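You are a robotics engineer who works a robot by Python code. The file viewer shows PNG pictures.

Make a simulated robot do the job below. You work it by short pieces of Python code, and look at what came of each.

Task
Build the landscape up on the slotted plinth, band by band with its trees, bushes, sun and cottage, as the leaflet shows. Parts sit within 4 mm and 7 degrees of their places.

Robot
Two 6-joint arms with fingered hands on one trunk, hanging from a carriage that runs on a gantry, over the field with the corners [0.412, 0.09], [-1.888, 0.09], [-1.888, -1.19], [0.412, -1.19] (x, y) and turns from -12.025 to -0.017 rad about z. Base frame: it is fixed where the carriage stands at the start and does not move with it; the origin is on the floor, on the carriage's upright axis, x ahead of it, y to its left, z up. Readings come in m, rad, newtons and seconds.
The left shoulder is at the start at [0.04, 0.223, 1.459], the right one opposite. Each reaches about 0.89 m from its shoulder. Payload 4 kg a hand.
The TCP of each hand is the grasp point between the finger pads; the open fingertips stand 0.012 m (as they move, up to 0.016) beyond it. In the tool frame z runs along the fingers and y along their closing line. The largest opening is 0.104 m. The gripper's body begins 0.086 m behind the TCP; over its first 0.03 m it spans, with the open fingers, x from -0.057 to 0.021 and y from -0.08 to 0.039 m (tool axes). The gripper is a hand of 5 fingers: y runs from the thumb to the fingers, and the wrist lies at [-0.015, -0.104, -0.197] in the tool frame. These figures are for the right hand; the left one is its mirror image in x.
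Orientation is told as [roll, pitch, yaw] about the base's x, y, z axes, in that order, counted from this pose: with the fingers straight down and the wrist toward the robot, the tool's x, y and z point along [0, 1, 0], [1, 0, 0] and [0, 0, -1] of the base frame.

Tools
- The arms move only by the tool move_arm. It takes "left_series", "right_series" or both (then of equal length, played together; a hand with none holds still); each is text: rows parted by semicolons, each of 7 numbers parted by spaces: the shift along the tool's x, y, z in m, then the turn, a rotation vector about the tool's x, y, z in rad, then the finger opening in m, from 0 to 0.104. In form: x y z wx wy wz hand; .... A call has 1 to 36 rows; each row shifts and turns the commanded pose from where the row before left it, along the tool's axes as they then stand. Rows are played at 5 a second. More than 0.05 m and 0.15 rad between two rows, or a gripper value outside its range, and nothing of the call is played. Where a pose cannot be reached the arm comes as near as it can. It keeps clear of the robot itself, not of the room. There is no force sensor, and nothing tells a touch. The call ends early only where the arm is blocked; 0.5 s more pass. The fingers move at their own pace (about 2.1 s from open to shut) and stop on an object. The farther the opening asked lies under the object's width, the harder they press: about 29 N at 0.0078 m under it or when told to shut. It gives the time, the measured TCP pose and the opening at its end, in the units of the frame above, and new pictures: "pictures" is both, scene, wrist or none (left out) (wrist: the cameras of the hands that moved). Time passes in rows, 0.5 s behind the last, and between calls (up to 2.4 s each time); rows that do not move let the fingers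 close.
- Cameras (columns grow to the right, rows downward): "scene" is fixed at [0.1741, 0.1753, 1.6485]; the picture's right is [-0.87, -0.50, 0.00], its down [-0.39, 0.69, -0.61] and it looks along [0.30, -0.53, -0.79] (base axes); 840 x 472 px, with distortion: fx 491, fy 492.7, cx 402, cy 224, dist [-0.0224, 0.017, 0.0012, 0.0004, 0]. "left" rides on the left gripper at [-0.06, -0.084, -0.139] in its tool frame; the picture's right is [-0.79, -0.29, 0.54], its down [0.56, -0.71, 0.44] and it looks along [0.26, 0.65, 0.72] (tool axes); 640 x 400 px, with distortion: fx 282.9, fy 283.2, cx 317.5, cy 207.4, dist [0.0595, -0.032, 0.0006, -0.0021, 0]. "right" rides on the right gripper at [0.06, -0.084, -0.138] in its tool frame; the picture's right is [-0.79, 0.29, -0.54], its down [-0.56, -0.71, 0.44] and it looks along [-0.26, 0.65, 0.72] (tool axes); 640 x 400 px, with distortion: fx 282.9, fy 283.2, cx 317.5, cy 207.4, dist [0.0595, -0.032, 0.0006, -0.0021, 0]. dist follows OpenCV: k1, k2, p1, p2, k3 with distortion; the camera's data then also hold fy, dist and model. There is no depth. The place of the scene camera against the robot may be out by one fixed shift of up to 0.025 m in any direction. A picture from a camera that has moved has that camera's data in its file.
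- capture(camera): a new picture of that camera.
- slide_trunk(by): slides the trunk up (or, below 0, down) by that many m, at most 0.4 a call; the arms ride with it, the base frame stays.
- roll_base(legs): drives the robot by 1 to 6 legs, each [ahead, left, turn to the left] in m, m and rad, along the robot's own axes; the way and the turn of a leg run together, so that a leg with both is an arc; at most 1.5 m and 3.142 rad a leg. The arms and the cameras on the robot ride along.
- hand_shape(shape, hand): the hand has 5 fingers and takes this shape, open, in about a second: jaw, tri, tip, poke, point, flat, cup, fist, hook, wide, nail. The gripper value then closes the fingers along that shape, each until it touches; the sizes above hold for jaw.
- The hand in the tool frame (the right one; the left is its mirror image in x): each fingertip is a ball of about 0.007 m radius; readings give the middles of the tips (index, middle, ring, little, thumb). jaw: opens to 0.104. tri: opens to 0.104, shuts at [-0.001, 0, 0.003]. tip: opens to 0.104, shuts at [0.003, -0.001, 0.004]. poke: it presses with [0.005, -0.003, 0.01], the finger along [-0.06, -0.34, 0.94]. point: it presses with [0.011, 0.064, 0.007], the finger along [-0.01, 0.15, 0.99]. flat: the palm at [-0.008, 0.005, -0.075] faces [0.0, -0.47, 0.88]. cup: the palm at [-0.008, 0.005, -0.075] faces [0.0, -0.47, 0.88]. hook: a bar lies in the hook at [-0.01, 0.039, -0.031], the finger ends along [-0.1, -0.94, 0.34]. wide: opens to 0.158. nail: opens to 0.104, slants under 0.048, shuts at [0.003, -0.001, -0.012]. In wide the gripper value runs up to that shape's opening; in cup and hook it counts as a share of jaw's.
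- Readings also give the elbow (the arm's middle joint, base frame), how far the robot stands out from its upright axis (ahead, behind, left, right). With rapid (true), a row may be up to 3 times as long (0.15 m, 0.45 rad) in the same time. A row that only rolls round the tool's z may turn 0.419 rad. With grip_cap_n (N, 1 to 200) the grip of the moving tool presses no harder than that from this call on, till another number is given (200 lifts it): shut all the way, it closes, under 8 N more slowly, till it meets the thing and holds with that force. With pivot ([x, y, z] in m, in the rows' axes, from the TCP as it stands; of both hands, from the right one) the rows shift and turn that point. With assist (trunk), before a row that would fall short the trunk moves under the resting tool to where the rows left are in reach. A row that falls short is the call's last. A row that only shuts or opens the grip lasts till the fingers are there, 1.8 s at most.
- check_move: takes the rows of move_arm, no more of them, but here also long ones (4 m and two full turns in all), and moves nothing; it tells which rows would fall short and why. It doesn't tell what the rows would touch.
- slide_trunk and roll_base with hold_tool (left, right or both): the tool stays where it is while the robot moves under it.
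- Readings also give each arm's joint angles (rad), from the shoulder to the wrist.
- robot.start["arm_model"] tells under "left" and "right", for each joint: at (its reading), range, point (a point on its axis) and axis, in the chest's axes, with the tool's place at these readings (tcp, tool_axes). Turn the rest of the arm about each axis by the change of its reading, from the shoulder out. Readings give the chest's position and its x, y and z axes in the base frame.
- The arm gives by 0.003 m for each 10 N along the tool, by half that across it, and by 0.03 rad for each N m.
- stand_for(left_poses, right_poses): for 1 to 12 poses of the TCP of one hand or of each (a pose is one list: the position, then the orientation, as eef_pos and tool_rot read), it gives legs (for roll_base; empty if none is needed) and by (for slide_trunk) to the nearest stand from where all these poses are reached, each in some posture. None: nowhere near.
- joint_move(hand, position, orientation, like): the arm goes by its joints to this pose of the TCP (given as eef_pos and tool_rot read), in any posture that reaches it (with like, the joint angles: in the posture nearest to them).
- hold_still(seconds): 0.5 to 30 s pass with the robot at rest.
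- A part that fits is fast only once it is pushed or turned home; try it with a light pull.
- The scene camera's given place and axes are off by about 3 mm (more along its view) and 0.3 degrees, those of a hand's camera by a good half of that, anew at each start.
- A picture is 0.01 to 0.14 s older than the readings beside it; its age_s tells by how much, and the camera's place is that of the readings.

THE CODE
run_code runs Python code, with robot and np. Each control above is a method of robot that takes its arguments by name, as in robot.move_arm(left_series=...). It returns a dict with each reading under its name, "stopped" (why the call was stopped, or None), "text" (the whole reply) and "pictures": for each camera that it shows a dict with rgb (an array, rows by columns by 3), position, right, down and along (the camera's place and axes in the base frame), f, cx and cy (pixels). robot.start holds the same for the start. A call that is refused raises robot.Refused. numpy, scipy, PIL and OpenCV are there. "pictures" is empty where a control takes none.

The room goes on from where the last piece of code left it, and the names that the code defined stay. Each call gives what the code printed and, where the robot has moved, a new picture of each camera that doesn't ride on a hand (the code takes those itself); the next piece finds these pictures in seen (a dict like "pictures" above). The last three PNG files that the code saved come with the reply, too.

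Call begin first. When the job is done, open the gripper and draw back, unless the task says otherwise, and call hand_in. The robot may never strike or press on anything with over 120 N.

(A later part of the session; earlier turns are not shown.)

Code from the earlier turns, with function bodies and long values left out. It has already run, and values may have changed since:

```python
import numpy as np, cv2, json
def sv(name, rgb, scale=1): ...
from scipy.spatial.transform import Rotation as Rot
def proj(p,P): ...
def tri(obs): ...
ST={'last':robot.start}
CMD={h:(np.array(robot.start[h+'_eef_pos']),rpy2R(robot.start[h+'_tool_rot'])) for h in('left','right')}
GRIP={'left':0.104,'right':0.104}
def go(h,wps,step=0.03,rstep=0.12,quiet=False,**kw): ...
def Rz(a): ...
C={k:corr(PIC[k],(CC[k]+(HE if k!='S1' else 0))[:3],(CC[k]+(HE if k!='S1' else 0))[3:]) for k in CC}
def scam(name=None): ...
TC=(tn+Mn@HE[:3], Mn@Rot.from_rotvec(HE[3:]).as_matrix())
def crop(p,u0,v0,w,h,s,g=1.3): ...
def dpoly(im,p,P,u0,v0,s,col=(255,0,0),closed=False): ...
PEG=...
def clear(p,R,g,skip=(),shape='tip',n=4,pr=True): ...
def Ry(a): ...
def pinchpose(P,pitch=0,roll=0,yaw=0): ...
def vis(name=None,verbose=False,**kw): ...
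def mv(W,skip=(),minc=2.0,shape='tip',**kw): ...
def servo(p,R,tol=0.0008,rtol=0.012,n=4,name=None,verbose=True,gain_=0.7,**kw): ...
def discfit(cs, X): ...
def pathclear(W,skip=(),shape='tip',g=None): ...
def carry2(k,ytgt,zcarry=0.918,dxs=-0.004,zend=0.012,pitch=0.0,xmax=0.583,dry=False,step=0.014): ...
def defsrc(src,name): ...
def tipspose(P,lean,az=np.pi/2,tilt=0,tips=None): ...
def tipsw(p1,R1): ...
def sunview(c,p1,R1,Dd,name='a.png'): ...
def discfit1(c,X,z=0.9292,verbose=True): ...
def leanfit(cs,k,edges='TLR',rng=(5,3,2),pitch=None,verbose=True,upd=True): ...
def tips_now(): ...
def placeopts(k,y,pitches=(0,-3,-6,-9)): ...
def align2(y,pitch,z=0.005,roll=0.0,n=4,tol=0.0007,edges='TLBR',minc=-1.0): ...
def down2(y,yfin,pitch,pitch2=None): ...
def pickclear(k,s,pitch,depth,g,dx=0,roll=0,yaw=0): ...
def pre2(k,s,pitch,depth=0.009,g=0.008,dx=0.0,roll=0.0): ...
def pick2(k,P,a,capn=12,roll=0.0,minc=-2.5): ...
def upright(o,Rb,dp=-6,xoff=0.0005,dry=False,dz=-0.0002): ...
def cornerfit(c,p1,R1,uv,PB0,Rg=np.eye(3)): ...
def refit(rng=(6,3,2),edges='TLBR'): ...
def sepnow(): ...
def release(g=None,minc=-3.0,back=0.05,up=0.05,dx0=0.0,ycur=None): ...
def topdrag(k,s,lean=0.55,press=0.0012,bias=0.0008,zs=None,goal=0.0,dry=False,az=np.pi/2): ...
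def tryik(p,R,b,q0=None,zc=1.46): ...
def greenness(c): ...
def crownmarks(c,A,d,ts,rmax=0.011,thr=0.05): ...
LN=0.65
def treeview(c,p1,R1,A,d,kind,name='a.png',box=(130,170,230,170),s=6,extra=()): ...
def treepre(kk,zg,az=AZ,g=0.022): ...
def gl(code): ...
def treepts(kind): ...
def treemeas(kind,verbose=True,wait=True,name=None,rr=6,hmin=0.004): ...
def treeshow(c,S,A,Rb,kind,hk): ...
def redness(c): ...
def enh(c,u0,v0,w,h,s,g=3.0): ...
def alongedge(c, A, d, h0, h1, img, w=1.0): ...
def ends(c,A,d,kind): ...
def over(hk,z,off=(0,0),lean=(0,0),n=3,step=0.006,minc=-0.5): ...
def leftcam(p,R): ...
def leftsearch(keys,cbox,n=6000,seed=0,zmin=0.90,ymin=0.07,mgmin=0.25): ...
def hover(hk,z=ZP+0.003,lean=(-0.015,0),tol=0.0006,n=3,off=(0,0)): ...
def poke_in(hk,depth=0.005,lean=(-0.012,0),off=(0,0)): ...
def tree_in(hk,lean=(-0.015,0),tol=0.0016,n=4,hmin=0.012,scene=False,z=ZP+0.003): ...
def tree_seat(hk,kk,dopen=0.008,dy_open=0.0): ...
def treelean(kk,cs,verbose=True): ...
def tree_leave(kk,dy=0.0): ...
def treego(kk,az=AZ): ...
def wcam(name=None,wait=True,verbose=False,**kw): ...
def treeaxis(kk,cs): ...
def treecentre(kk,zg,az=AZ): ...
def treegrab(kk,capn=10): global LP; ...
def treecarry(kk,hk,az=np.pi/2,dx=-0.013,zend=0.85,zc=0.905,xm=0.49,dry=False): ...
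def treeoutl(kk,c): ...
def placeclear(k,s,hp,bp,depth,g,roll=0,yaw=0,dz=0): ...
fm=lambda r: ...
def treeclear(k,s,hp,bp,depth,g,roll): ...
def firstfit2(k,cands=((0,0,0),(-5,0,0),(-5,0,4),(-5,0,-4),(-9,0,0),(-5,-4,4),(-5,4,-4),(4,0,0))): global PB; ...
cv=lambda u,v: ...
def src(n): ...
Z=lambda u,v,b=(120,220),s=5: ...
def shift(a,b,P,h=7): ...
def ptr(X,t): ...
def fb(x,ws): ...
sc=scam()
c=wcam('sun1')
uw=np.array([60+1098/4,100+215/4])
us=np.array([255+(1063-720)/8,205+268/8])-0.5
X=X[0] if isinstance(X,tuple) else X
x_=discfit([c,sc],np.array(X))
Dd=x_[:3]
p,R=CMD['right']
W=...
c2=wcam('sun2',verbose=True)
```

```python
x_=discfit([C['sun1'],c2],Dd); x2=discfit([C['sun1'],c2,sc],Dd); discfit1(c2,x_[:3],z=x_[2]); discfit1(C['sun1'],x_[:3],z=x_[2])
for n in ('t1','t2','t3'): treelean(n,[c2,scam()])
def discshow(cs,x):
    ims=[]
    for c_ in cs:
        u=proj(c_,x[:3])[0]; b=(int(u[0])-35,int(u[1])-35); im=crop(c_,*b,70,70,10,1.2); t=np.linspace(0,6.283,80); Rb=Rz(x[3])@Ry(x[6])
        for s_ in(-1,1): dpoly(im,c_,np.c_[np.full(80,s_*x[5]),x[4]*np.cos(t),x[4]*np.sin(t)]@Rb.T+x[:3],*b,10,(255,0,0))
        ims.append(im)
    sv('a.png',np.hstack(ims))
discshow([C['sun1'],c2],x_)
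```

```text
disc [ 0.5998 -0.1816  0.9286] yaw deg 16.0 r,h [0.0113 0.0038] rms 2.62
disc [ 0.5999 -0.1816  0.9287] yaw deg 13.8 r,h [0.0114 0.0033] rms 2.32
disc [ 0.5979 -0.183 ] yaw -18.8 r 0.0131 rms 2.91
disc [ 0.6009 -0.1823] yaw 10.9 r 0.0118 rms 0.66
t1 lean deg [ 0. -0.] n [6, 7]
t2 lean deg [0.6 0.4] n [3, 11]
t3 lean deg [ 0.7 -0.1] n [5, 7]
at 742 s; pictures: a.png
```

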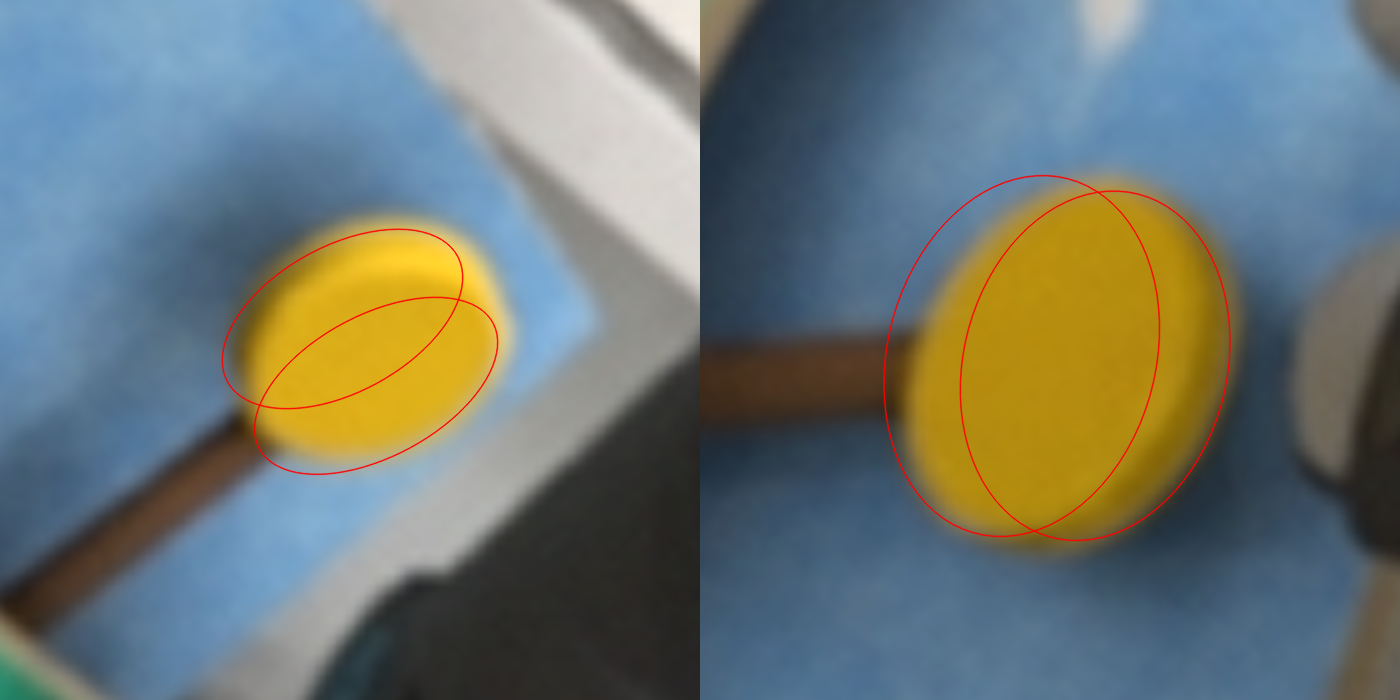

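```python
defsrc('''
def discfit2(cs,X,yaw=0.0,fix=False,verbose=True):
    t=np.linspace(0,6.283,120); base=np.array([*PEG['sun']['pos'],0.815])
    def model(x):
        d=nv(x[:3]-base); Rb=Rot.align_vectors([d],[[0,0,1]])[0].as_matrix()@Rz(x[3]); return [np.c_[np.full(120,s*x[5]),x[4]*np.cos(t),x[4]*np.sin(t)]@Rb.T+x[:3] for s in(-1,1)]
    def radial(c,x,u0,D):
        H=cv2.convexHull(proj(c,np.vstack(model(x))).astype('f4'),returnPoints=False)[:,0]; P=proj(c,np.vstack(model(x)))[H]-u0; a=np.arctan2(P[:,1],P[:,0]); o=np.argsort(a); P=P[o]; a=a[o]
        j=np.searchsorted(a,np.arctan2(D[:,1],D[:,0]))%len(a); A,B=P[j-1],P[j]; E=B-A; return (A[:,0]*E[:,1]-A[:,1]*E[:,0])/(D[:,0]*E[:,1]-D[:,1]*E[:,0])
    x=np.r_[X,yaw,0.0115,0.0025]; th=np.linspace(-3.1,3.1,60); D=np.c_[np.cos(th),np.sin(th)]
    for it in range(3):
        obs=[]
        for c in cs:
            u0=proj(c,x[:3])[0]; r0=radial(c,x,u0,D); sd=nv(proj(c,x[:3]-[0,0,0.02])[0]-u0); f=c['rgb'].astype('f4'); Y=(f[...,0]+f[...,1])/2-f[...,2]; hm=HM if f.shape[0]==400 else np.zeros(f.shape[:2]); rr=[];dd=[]
            for d,r in zip(D,r0):
                if d@sd>0.9: continue
                ts=r+np.arange(-4.5,4.6,0.25); L=u0+ts[:,None]*d
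                if hm[L[:,1].astype(int),L[:,0].astype(int)].any() and it==0 and False: continue
                y=map_coordinates(Y,[L[:,1],L[:,0]],order=1); g=y[:-8]-y[8:]; j=g.argmax()
                if g[j]<30: continue
                ts=ts[j+4]+np.arange(-2.25,2.3,0.25); L=u0+ts[:,None]*d; y=map_coordinates(Y,[L[:,1],L[:,0]],order=1)
                if y[-1]>0: continue
                fr=np.clip((y-y[-1])/(y[0]-y[-1]),0,1); rr.append(ts[0]-0.125+fr.sum()*0.25); dd.append(d)
            obs.append((c,u0,np.array(dd),np.array(rr)))
        def f(x): return np.concatenate([(radial(c,x,u0,dd)-rr)/0.25 for c,u0,dd,rr in obs]+[[(x[4]-0.0113)/0.0005,(x[5]-0.0025)/0.0002,(np.linalg.norm(x[:3]-base)-0.1148)/(0.0003 if fix else 0.003)]])
        s=least_squares(f,x,loss='soft_l1',x_scale=[1e-3]*3+[0.02,1e-3,1e-3],diff_step=None); x=s.x
    if verbose: print('disc',x[:3],'yaw',np.degrees(x[3]).round(1),'r,h',x[4:],'n',[len(o[3]) for o in obs],'rms px',(0.25*np.sqrt((s.fun**2).mean())).round(2),'lean deg',np.degrees((x[:2]-base[:2])/0.115).round(1))
    ims=[]
    for c in cs:
        u=proj(c,x[:3])[0]; b=(int(u[0])-30,int(u[1])-30); im=crop(c,*b,60,60,8,1.2)
        for P in model(x): dpoly(im,c,P,*b,8,(255,0,0))
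        ims.append(im)
    sv('disc.png',np.hstack(ims)); return x
''','discfit2')
x_=discfit2([C['sun1']],Dd,fix=True); x_=discfit2([c2],Dd,fix=True); x_=discfit2([C['sun1'],c2],Dd); x_=discfit2([C['sun1'],c2,sc],x_[:3])
```

```text
disc [ 0.6026 -0.1839  0.9291] yaw 3.6 r,h [0.0113 0.0023] n [51] rms px 0.15 lean deg [-1.9 -4.8]
disc [ 0.6004 -0.1818  0.9294] yaw 2.0 r,h [0.0116 0.0021] n [51] rms px 0.17 lean deg [-3.  -3.7]
disc [ 0.6    -0.1819  0.9298] yaw 3.5 r,h [0.0115 0.002 ] n [51, 51] rms px 0.23 lean deg [-3.2 -3.8]
disc [ 0.6    -0.1819  0.9298] yaw 3.1 r,h [0.0114 0.0021] n [51, 51, 50] rms px 0.25 lean deg [-3.2 -3.8]
at 742 s; pictures: disc.png
```

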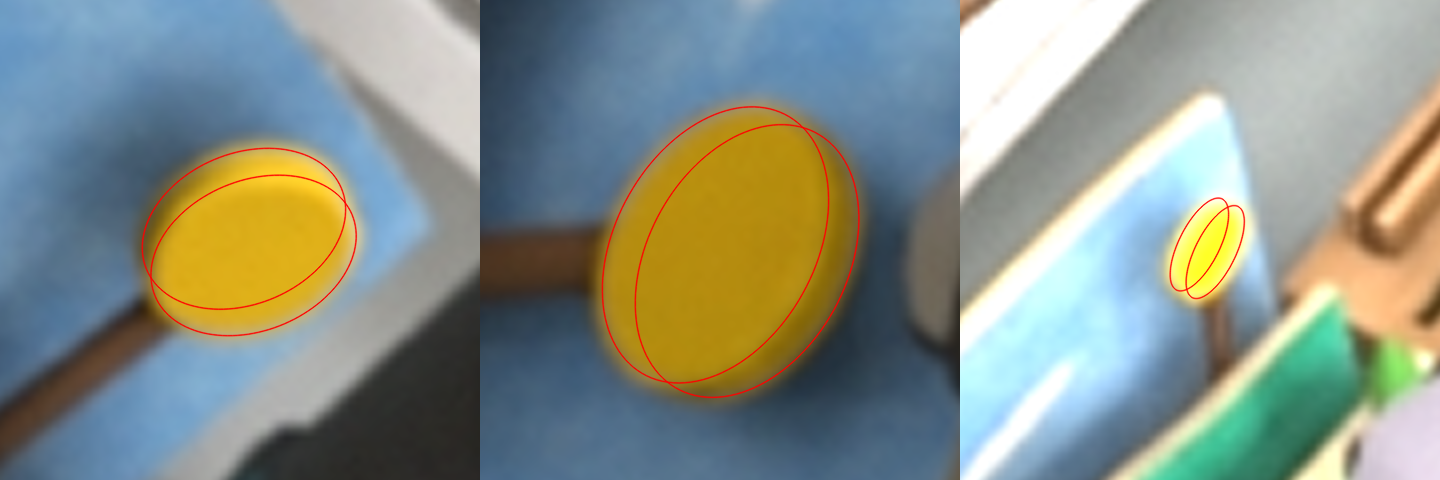

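```python
Dd=x_[:3].copy(); PEG['sun']['lean']=(Dd[:2]-PEG['sun']['pos'])/0.115; T=tips_now()
fs=lambda D,h,az=np.pi/2: tipspose(np.array(D)+[-0.0012,-0.0012,h],0.55,az=az,tips=T)
mv([fs(Dd,0.026)],step=0.012,quiet=True); c=servo(*fs(Dd,0.021),tol=0.0007,n=3); p,R=CMD['right']; x1=discfit2([c],Dd,fix=True)
t0=tips_now(); go('right',[(p+fs(Dd,0.0155)[0]-fs(Dd,0.021)[0],None,None,4)],quiet=True); c,(p1,R1)=vis(); print('lag',np.round((p1-CMD['right'][0])*1000,1),'tips moved',np.round(np.linalg.norm((tips_now()-t0)[[0,4]],axis=1)*1000,1),tipsw(p1,R1))
t=np.linspace(0,6.283,60); sunview(c,p1,R1,Dd)
```

```text
path clearance (9.3, 'sun', 'thumb0')
 servo 0 err mm [ 0.8  2.9 -0.9] mrad [0.7 0.6 3.2]
 servo 1 err mm [-0.5  0.8 -0.1] mrad [0.2 1.  3.1]
 servo 2 err mm [0.8 0.3 1.3] mrad [0.1 0.1 3.1]
disc [ 0.6005 -0.1818  0.9294] yaw 3.6 r,h [0.0115 0.002 ] n [51] rms px 0.21 lean deg [-3.  -3.8]
lag [ 0.3  0.1 -0.2] tips moved [0. 0.] [[ 0.5999 -0.1708  0.9464]
 [ 0.5999 -0.1946  0.9464]]
at 748 s; pictures: scene, disc.png, a.png
```

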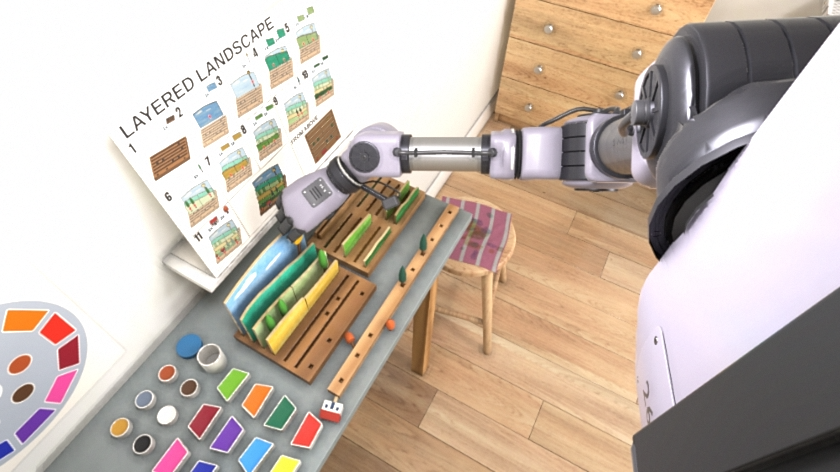

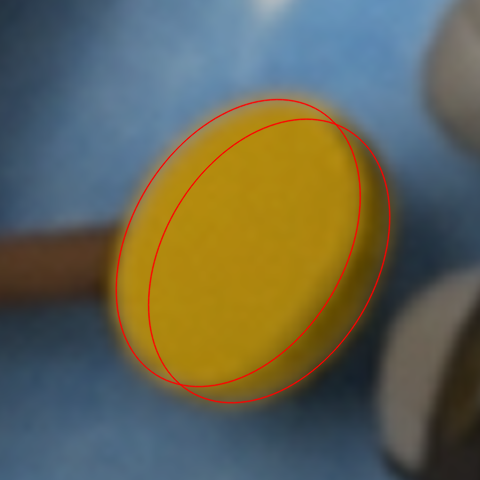

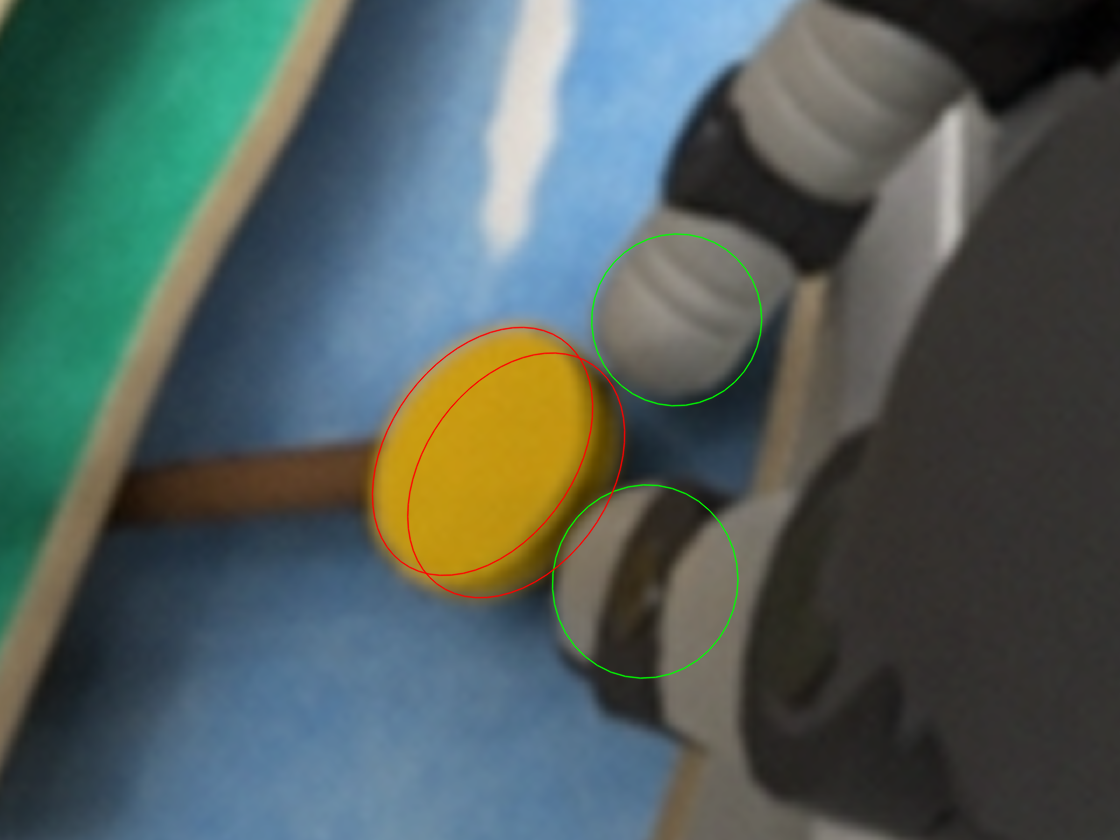

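```python
p,R=CMD['right']; t0=tips_now(); go('right',[(p+[-0.0002,0,-0.0024],None,None,4)],quiet=True); c,(p1,R1)=vis(); print('lag',np.round((p1-CMD['right'][0])*1000,1),'tips moved',np.round(np.linalg.norm((tips_now()-t0)[[0,4]],axis=1)*1000,1),tipsw(p1,R1))
x1=discfit2([c],Dd,fix=True)
p,R=CMD['right']; go('right',[(p+[0.003,0.004,0.0001],None,None,6)],quiet=True); c,(p1,R1)=vis(); print('lag',np.round((p1-CMD['right'][0])*1000,1),'tips moved',np.round(np.linalg.norm((tips_now()-t0)[[0,4]],axis=1)*1000,1),tipsw(p1,R1))
x1=discfit2([c],Dd+[0.003,0.004,0],fix=True); sunview(c,p1,R1,x1[:3])
```

```text
lag [ 0.6 -0.4 -0.3] tips moved [0. 0.] [[ 0.6    -0.1713  0.944 ]
 [ 0.6001 -0.1951  0.944 ]]
disc [ 0.6008 -0.1829  0.9294] yaw 1.4 r,h [0.0116 0.0021] n [29] rms px 0.22 lean deg [-2.8 -4.3]
lag [ 0.4 -0.6 -0.1] tips moved [0. 0.] [[ 0.6028 -0.1676  0.9443]
 [ 0.6029 -0.1913  0.9443]]
disc [ 0.6033 -0.1797  0.9296] yaw -1.4 r,h [0.0116 0.0023] n [30] rms px 0.2 lean deg [-1.6 -2.7]
at 752 s; pictures: scene, disc.png, a.png
```

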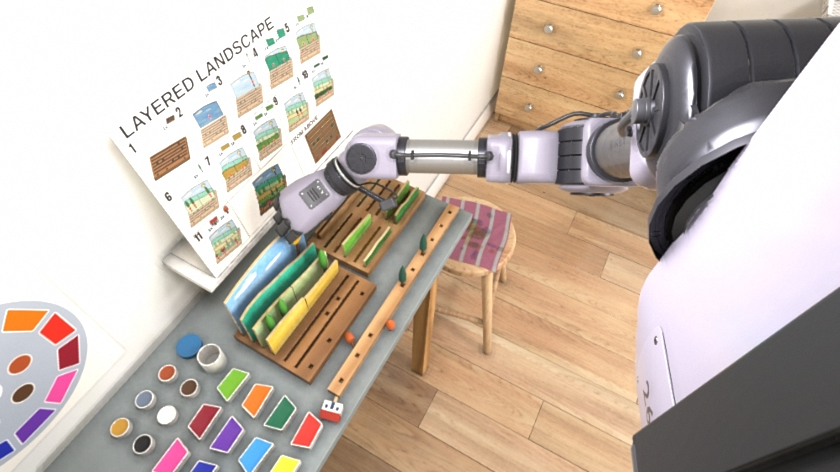

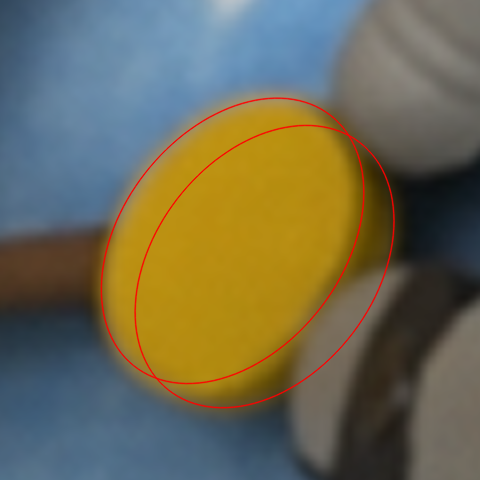

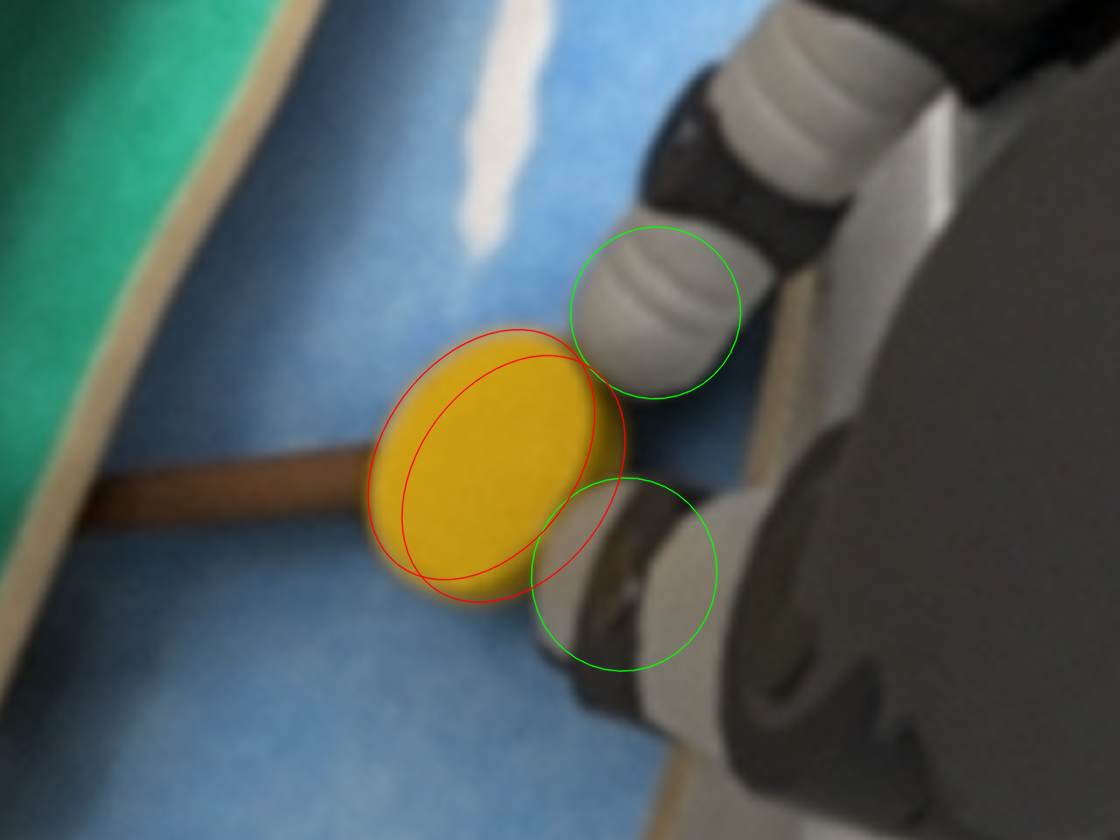

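```python
p,R=CMD['right']; go('right',[(p+[0.003,0.0052,0.0],None,None,6)],quiet=True); c,(p1,R1)=vis(); print('lag',np.round((p1-CMD['right'][0])*1000,1),tipsw(p1,R1))
x1=discfit2([c],np.array([0.606,-0.1745,0.9296]),fix=True)
p,R=CMD['right']; go('right',[(p+[0,0,0.003],None,None,4),(p+[-0.002,0,0.010],None,None,3),(p+[-0.02,0,0.022],None,None,3)],quiet=True); c3=wcam('sun3',verbose=True)
x1=discfit2([c3],x1[:3],fix=True); PEG['sun']['lean']=(x1[:2]-PEG['sun']['pos'])/0.115; leanfit([c3],'sky')
```

```text
lag [-0.7 -1.1 -0.1] [[ 0.6047 -0.1628  0.9443]
 [ 0.6045 -0.1863  0.9439]]
disc [ 0.6048 -0.1746  0.9298] yaw -3.0 r,h [0.0116 0.0022] n [28] rms px 0.2 lean deg [-0.8 -0.2]
loc: leaf 0 holes ['d1', 'd2', 'b1', 'cot'] slots 28 corr [ 0.9 -1.2  0.4  0.   1.   1. ] rms 0.19 0.15
disc [ 0.6003 -0.1763  0.9296] yaw 2.5 r,h [0.0116 0.002 ] n [51] rms px 0.16 lean deg [-3.1 -1. ]
  fit sky {'T': (12, -0.06), 'L': (9, -0.06), 'R': (18, 0.01)} out 9
  bottom [ 0.6183 -0.1138  0.8092] rpy deg [-0. -0.  0.] shift [-0.  -1.2  0.2]
at 757 s; pictures: scene, disc.png
```

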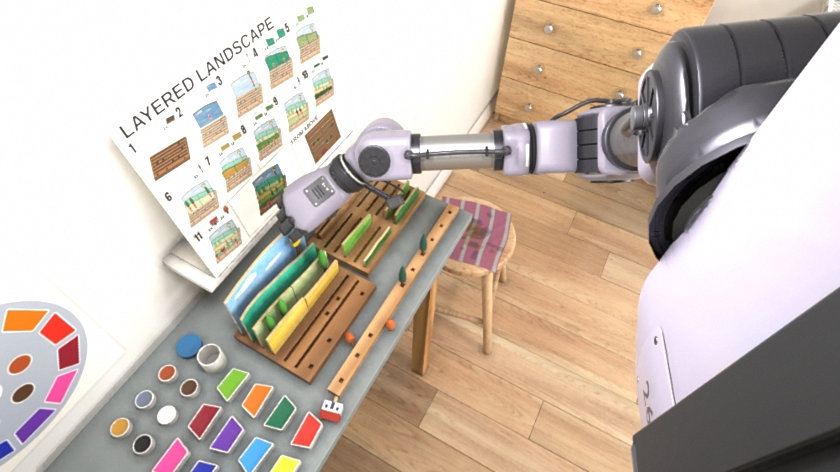

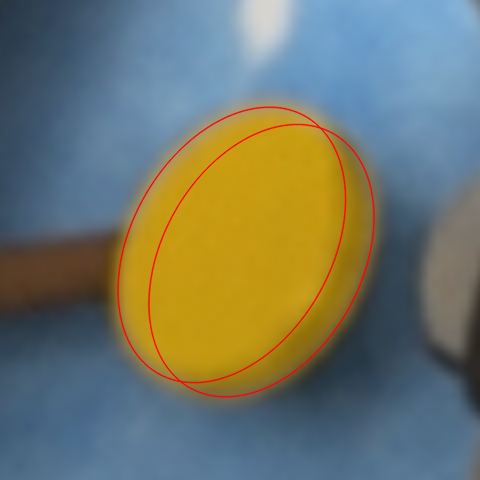

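```python
defsrc('''
def sundrag(Dd,goal,hz=0.0146,xo=-0.001):
    T=tips_now(); fs=lambda D,h: tipspose(np.array(D)+[xo,-0.0003,h],0.55,tips=T)
    mv([fs(Dd,0.026)],step=0.012,quiet=True); c=servo(*fs(Dd,0.021),tol=0.0008,n=3,verbose=False); p,R=CMD['right']
    go('right',[(fs(Dd,hz)[0],None,None,5)],quiet=True); c,(p1,R1)=vis(); print('lag',np.round((p1-CMD['right'][0])*1000,1),tipsw(p1,R1).mean(0)); D=discfit2([c],Dd,fix=True)[:3]
    for i in range(3):
        d=np.array([*(np.array(goal)-D[:2]),0])
        if np.abs(d).max()<0.0006: break
        p,R=CMD['right']; go('right',[(p+d,None,None,6)],quiet=True); c,(p1,R1)=vis(); print('lag',np.round((p1-CMD['right'][0])*1000,1),tipsw(p1,R1).mean(0)); D=discfit2([c],D+d,fix=True)[:3]
        if tipsw(p1,R1).mean(0)[0]>0.6072: break
    p,R=CMD['right']; go('right',[(p+[0,0,0.003],None,None,5),(p+[-0.001,0,0.010],None,None,3),(p+[-0.02,0,0.022],None,None,3)],quiet=True); settle(1.0); c3=wcam('sun3')
    x1=discfit2([c3],D,fix=True); PEG['sun']['lean']=(x1[:2]-PEG['sun']['pos'])/0.115; leanfit([c3],'sky'); return x1
''','sundrag')
x1=sundrag(x1[:3],[0.6082,-0.1735])
```

```text
path clearance (8.7, 'sun', 'thumb0')
lag [0.3 0.7 0.4] [ 0.5996 -0.176   0.9446]
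disc [ 0.6006 -0.1764  0.9297] yaw 0.3 r,h [0.0117 0.0021] n [29] rms px 0.16 lean deg [-2.9 -1. ]
lag [-0.7  0.3  0.5] [ 0.6062 -0.1734  0.9448]
disc [ 0.6059 -0.1739  0.9299] yaw 1.4 r,h [0.0116 0.0019] n [28] rms px 0.2 lean deg [-0.3  0.2]
lag [-1.4 -0.6 -0.2] [ 0.6074 -0.1744  0.9442]
disc [ 0.6078 -0.1743  0.9298] yaw 0.5 r,h [0.0116 0.0022] n [27] rms px 0.21 lean deg [ 0.7 -0. ]
disc [ 0.6082 -0.1742  0.9298] yaw 1.3 r,h [0.0115 0.0021] n [44] rms px 0.21 lean deg [0.9 0. ]
  fit sky {'T': (14, -0.16), 'L': (8, -0.06), 'R': (22, -0.19)} out 6
  bottom [ 0.6183 -0.1138  0.8093] rpy deg [-0.  -0.1  0. ] shift [-0.  -1.3  0.3]
at 772 s; pictures: scene, disc.png
```

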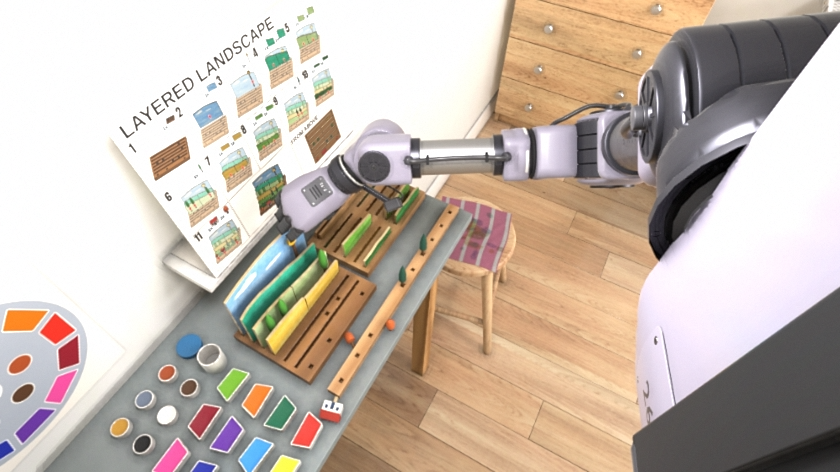

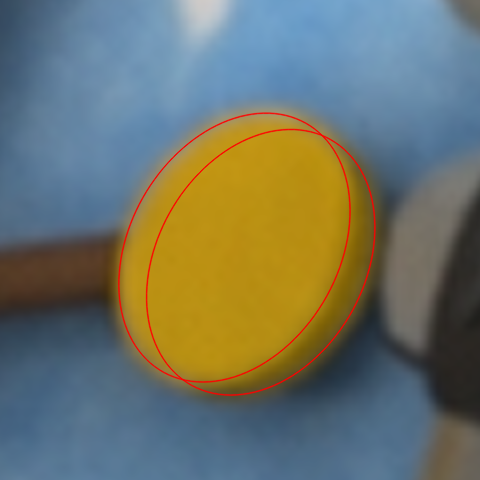

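```python
p,R=CMD['right']
W=[tipspose([0.56,-0.16,0.975],0.55),tipspose([0.55,-0.15,0.975],0.55,az=0.8),pinchpose([0.53,-0.16,0.97],np.radians(-12))]
mv(W,quiet=True)
k='grnL'
for s in (-0.015,-0.005,0.003):
  for roll in (0,):
    for pitch in (-8,-12,-16):
        a=pickclear(k,s,pitch,0.010,0.008,roll=roll)[:2]
        b=[placeclear(k,s,pitch+dp,bp,0.010,g,roll=roll)[0] for dp,bp,g in ((0,-3,-0.002),(0,-1,0.008),(-6,-1,0.008))]
        print(s,roll,pitch,'|',fm(a[0]),fm(a[1]),'|',*[fm(x) for x in b])
```

```text
path clearance (25.6, 'sun', 'thumb0')
-0.015 0 -8 |  13.1 rack  thumb0   22.4 dgR   thumb0  |   1.1 yelL  index1   -3.3 yelL  index1   -0.4 yelL  index1 
-0.015 0 -12 |  12.3 rack  thumb0   20.8 dgR   thumb0  |   3.5 yelL  index1   -1.4 yelL  index1    1.5 yelL  index0 
-0.015 0 -16 |  11.6 rack  thumb0   19.0 dgR   thumb0  |   5.4 yelL  index1    0.6 yelL  index1    2.8 yelL  index0 
-0.005 0 -8 |  14.6 rack  thumb0   22.7 dgR   thumb0  |   1.1 yelL  index1   -3.3 yelL  index1   -0.4 yelL  index1 
-0.005 0 -12 |  13.9 rack  thumb0   21.3 dgR   thumb0  |   3.6 yelL  index1   -1.4 yelL  index1    1.6 yelL  index0 
-0.005 0 -16 |  13.1 rack  thumb0   19.5 dgR   thumb0  |   5.5 yelL  index1    0.6 yelL  index1    2.9 yelL  index0 
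0.003 0 -8 |  15.8 rack  thumb0   23.8 dgR   thumb0  |   1.3 yelL  index1   -3.2 yelL  index1   -0.3 yelL  index1 
0.003 0 -12 |  15.1 rack  thumb0   22.4 dgR   thumb0  |   3.7 yelL  index1   -1.3 yelL  index1    1.6 yelL  index0 
0.003 0 -16 |  14.3 rack  thumb0   20.8 dgR   thumb0  |   5.6 yelL  index1    0.7 yelL  index1    2.9 yelL  index0
at 776 s; pictures: scene
```

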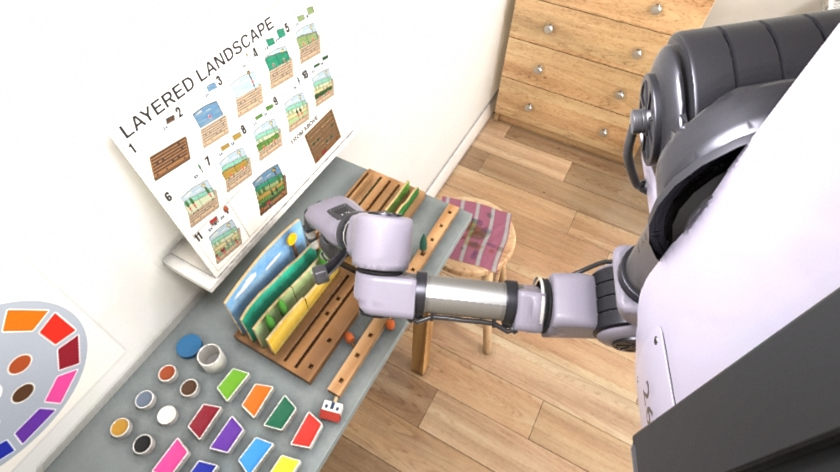

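```python
P,a=pre2(k,-0.006,-12,depth=0.010,g=0.008)
```

```text
grip [ 0.5547 -0.3021  0.8456] [(13.7, 'rack', 'thumb0'), (21.1, 'dgR', 'thumb0'), (31.7, 'table', 'thumb0'), (34.9, 'grnR', 'little1')]
path clearance (10.5, 'grnL', 'thumb0')
 servo 0 err mm [-0.7 -1.6 -0.3] mrad [-1.4 -7.6  1. ]
 servo 1 err mm [ 0.1 -0.9 -0.2] mrad [-1.7 -6.6 -0.2]
  fit grnL {'T': (14, -0.03), 'L': (12, 0.03), 'R': (0, None)} out 0
  bottom [ 0.5547 -0.2961  0.8067] rpy deg [ 0.  -0.1  0. ] shift [ 0. -0.  0.]
board at grip height [ 0.5546 -0.3021  0.8456] pinch [ 0.5551 -0.3026  0.8677] tips [[ 0.5664 -0.3048  0.8702]
 [ 0.5438 -0.3003  0.8652]]
at 781 s; pictures: scene, pre.png
```

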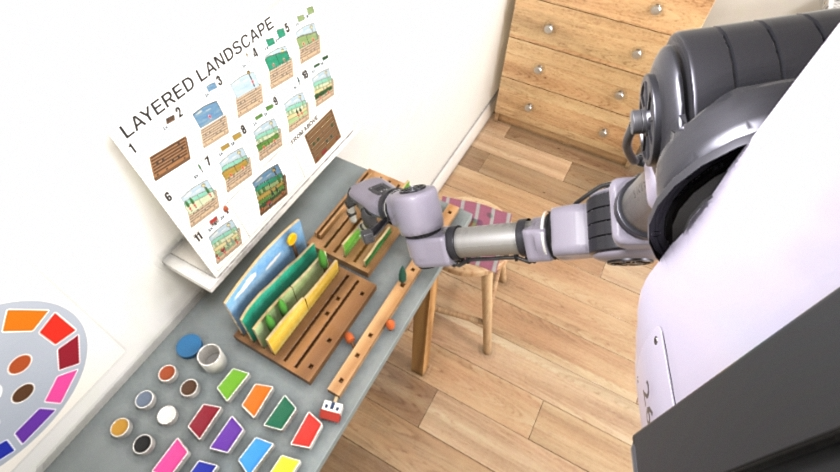

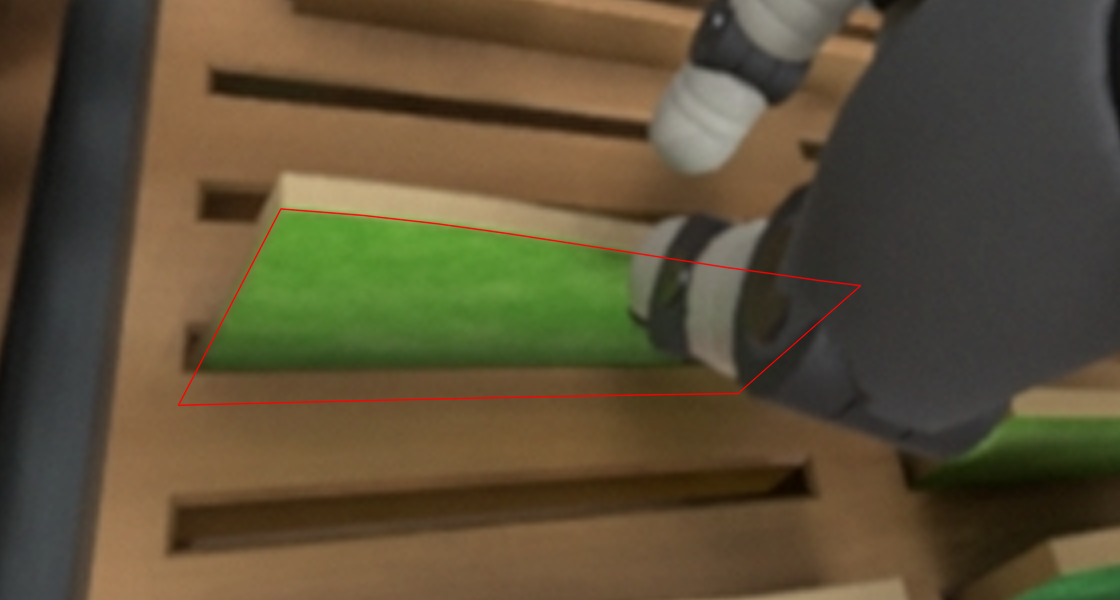

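```python
pick2(k,P,a,capn=18); c,o,Rb=firstfit2(k)
```

```text
path clearance (13.7, 'rack', 'thumb0')
  (few marks: y taken from the last good fix, -1.3 mm)
lag [ 0.7 -0.3 -0.3] tips [[ 0.567  -0.3042  0.8479]
 [ 0.5444 -0.2997  0.8432]]
  (few marks: y taken from the last good fix, -1.3 mm)
0.0025 [0.0063, 0.0069, 0.0027] [-0.0024, -0.0059, 0.002] pinch [ 0.556  -0.3032  0.8463]
lag [0.1 1.2 0.1]
0.0021 [0.0063, 0.0057, 0.0031] [-0.0014, -0.0053, 0.0018]
  fit grnL {'T': (9, -0.01), 'L': (15, -0.03), 'B': (18, -0.0), 'R': (0, None)} out 0
  bottom [ 0.5571 -0.2957  0.8324] rpy deg [ 0.4 -4.5  4.1] shift [-0. -0. -0.]
score 37 pinch in board [ 0.     -0.0066  0.0396] -> [ 0.0004 -0.0052  0.04  ]
at 788 s; pictures: scene, pick.png, a.png
```

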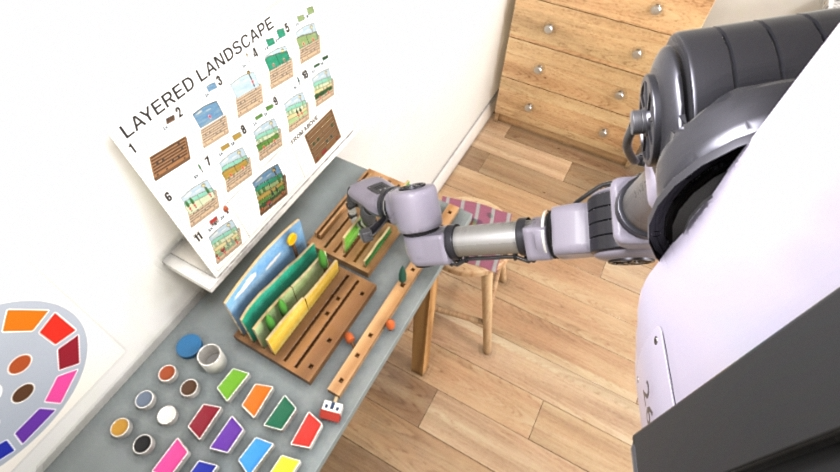

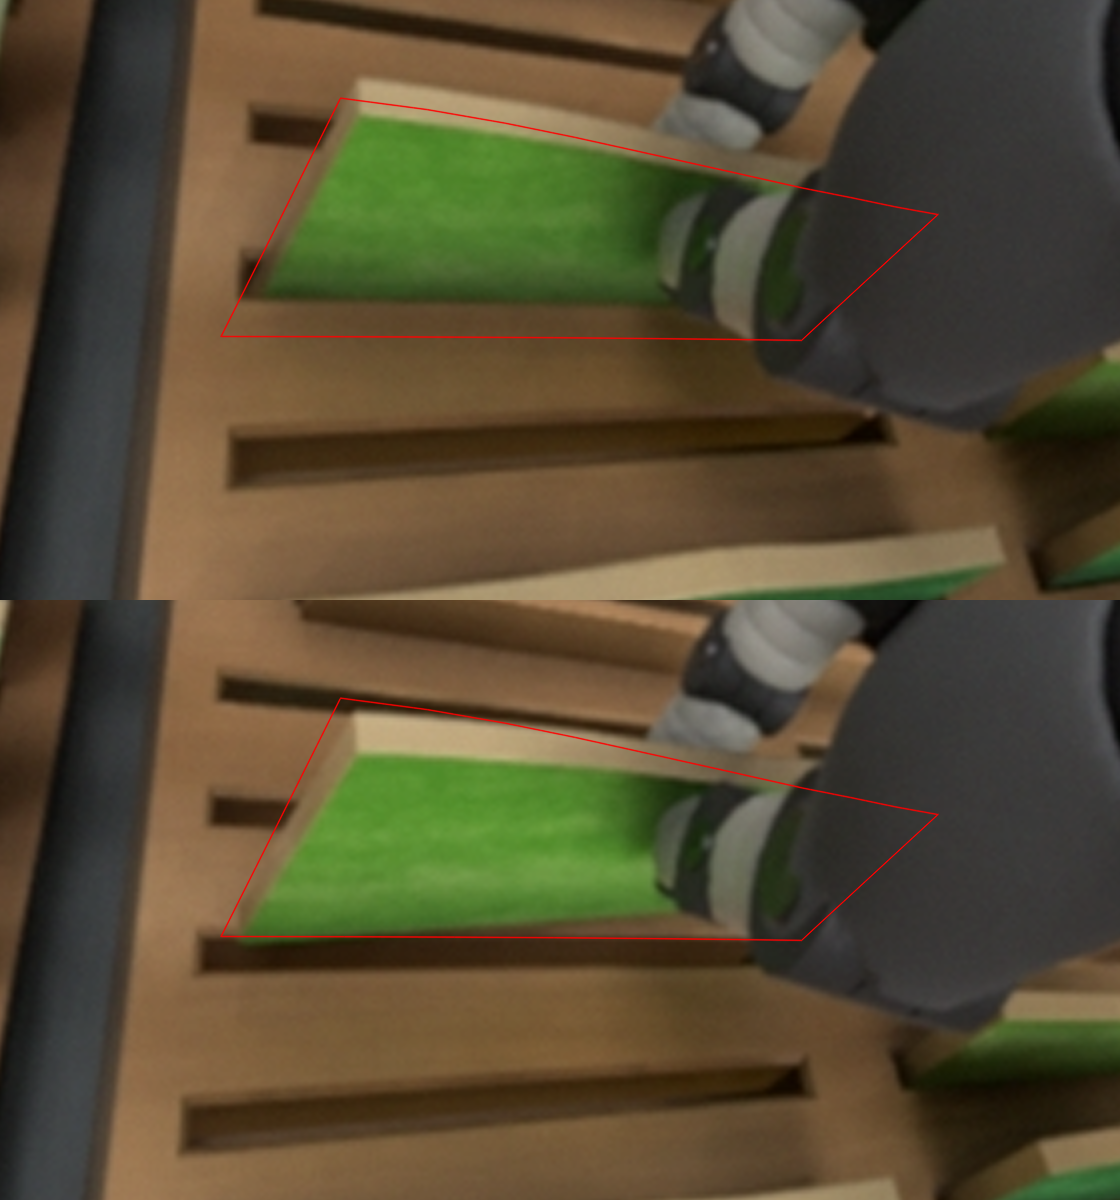

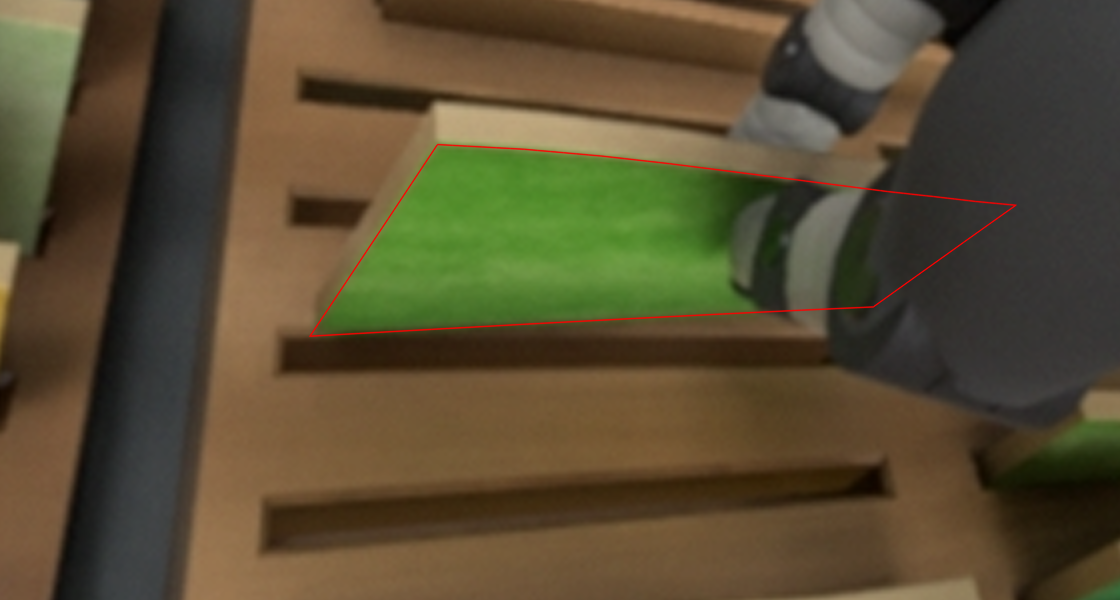

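```python
placeopts(k,-0.0635,(-3,-6))
W=carry2(k,-0.0635,zcarry=0.905,dxs=-0.005,zend=0.012,pitch=np.radians(-4),dry=True)
carry2(k,-0.0635,zcarry=0.905,dxs=-0.005,zend=0.012,pitch=np.radians(-4))
c,o,Rb=refit(); print(ST['last']['right_fingertips'][4])
```

```text
-3 [((6.0, 'yelL', 'index0'), 2.4), ((4.8, 'yelL', 'index1'), 0.9), ((3.5, 'yelL', 'index1'), 0.1)]
-6 [((8.9, 'yelL', 'index0'), 5.2), ((8.0, 'yelL', 'index1'), 4.2), ((7.2, 'yelL', 'index1'), 3.6)]
0 (12.6, 'rack', 'held')
1 (12.6, 'rack', 'held')
2 (12.6, 'rack', 'held')
3 (9.5, 'plinth', 'held')
path clearance (9.5, 'plinth', 'held')
score 37 bottom [ 0.5187 -0.0641  0.8339] [ 0.8 -6.6 -4.8]
[0.0, -0.0071, 0.0018]
at 796 s; pictures: scene, a.png
```

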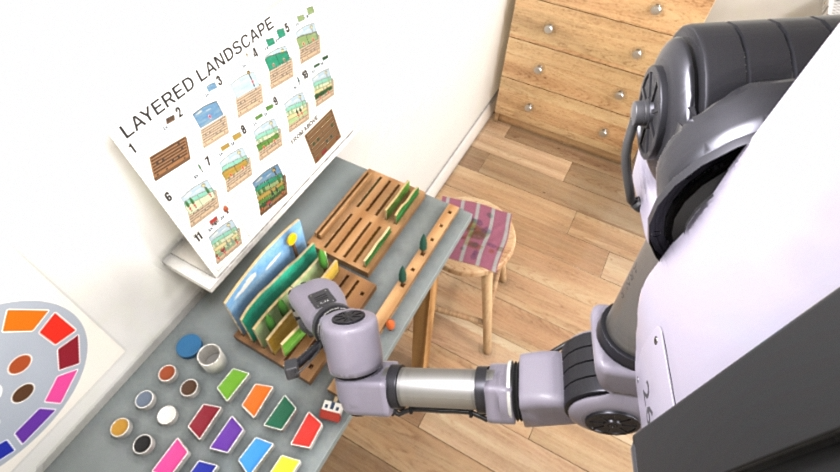

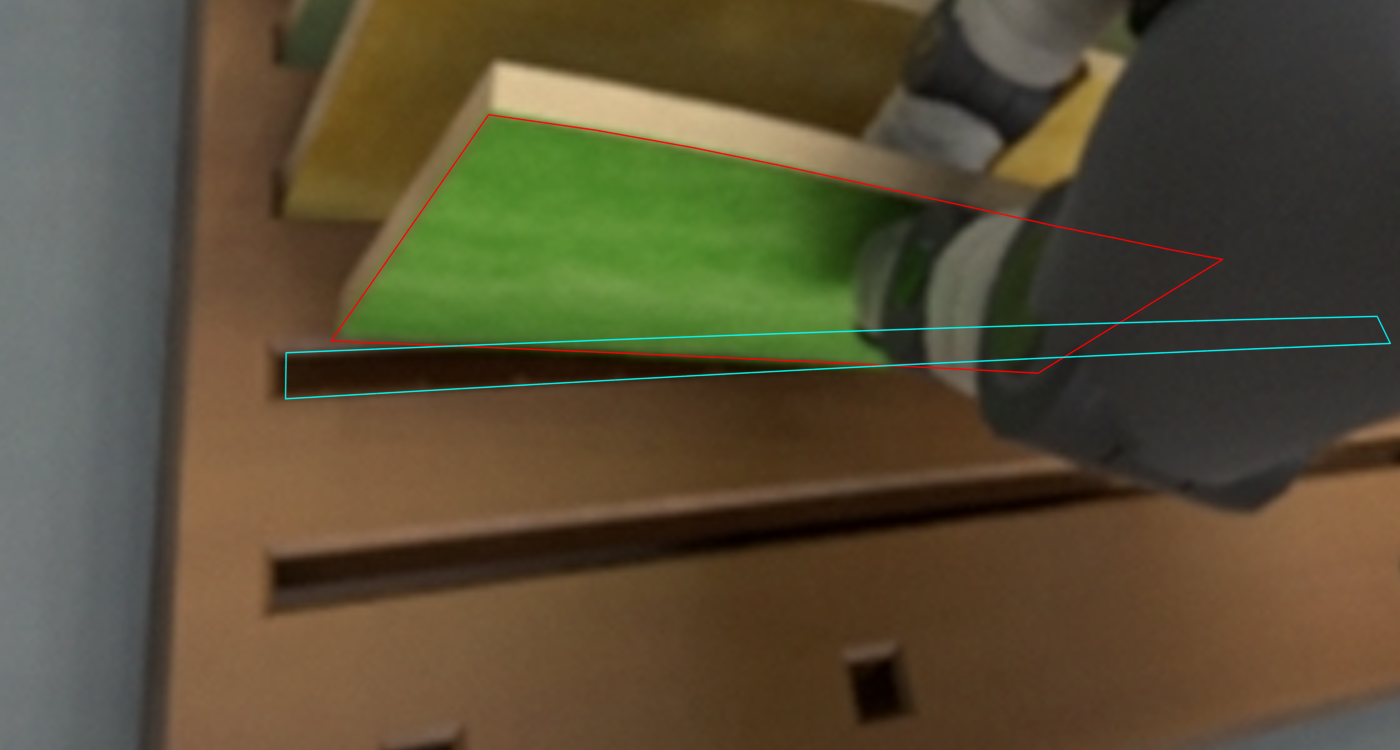

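```python
c,o,Rb=align2(-0.064,-4,z=0.005)
ang=np.degrees(Rot.from_matrix(Rb).as_euler('xyz'))
if np.abs(o[:2]-[0.5229,-0.064]).max()<0.0009 and abs(ang[2])<1 and abs(ang[0])<1.2: c,o,Rb=enter(-0.064,-4)
```

```text
BL [ 0.5229 -0.0146  0.8346] BR [ 0.5145 -0.1137  0.8333] lag [-0. -0.  0.] thumb [0.0, -0.0071, 0.0018]
  err mm [-4.2 -0.2  8. ] deg [ 0.7 -2.6 -4.9]
  clearance (6.4, 'yelL', 'index0')
  BL [ 0.5247 -0.0141  0.8253] BR [ 0.5231 -0.1135  0.8256] lag [ 1.   0.6 -0.4] thumb [0.0, -0.0071, 0.0018]
  err mm [ 1.   0.2 -0.5] deg [-0.2 -0.3 -0.9]
  clearance (5.7, 'yelL', 'index0')
  BL [ 0.5222 -0.0143  0.8261] BR [ 0.5225 -0.1137  0.8262] lag [-0.3 -0.   0.1] thumb [0.0, -0.0071, 0.0018]
  err mm [-0.5 -0.   0.1] deg [-0.   0.3  0.2]
  fit grnL {'T': (10, -0.0), 'L': (14, -0.0), 'R': (0, None)} out 0
  bottom [ 0.5232 -0.0626  0.8159] rpy deg [ 1.1 -4.4  0.6] shift [ 0.  -0.3  0.1]
  BL [ 0.5226 -0.0129  0.8169] BR [ 0.5238 -0.1123  0.815 ] lag [ 0.1  0.3 -1.2] thumb moved [0. 0. 0.]
at 801 s; pictures: scene, a.png
```

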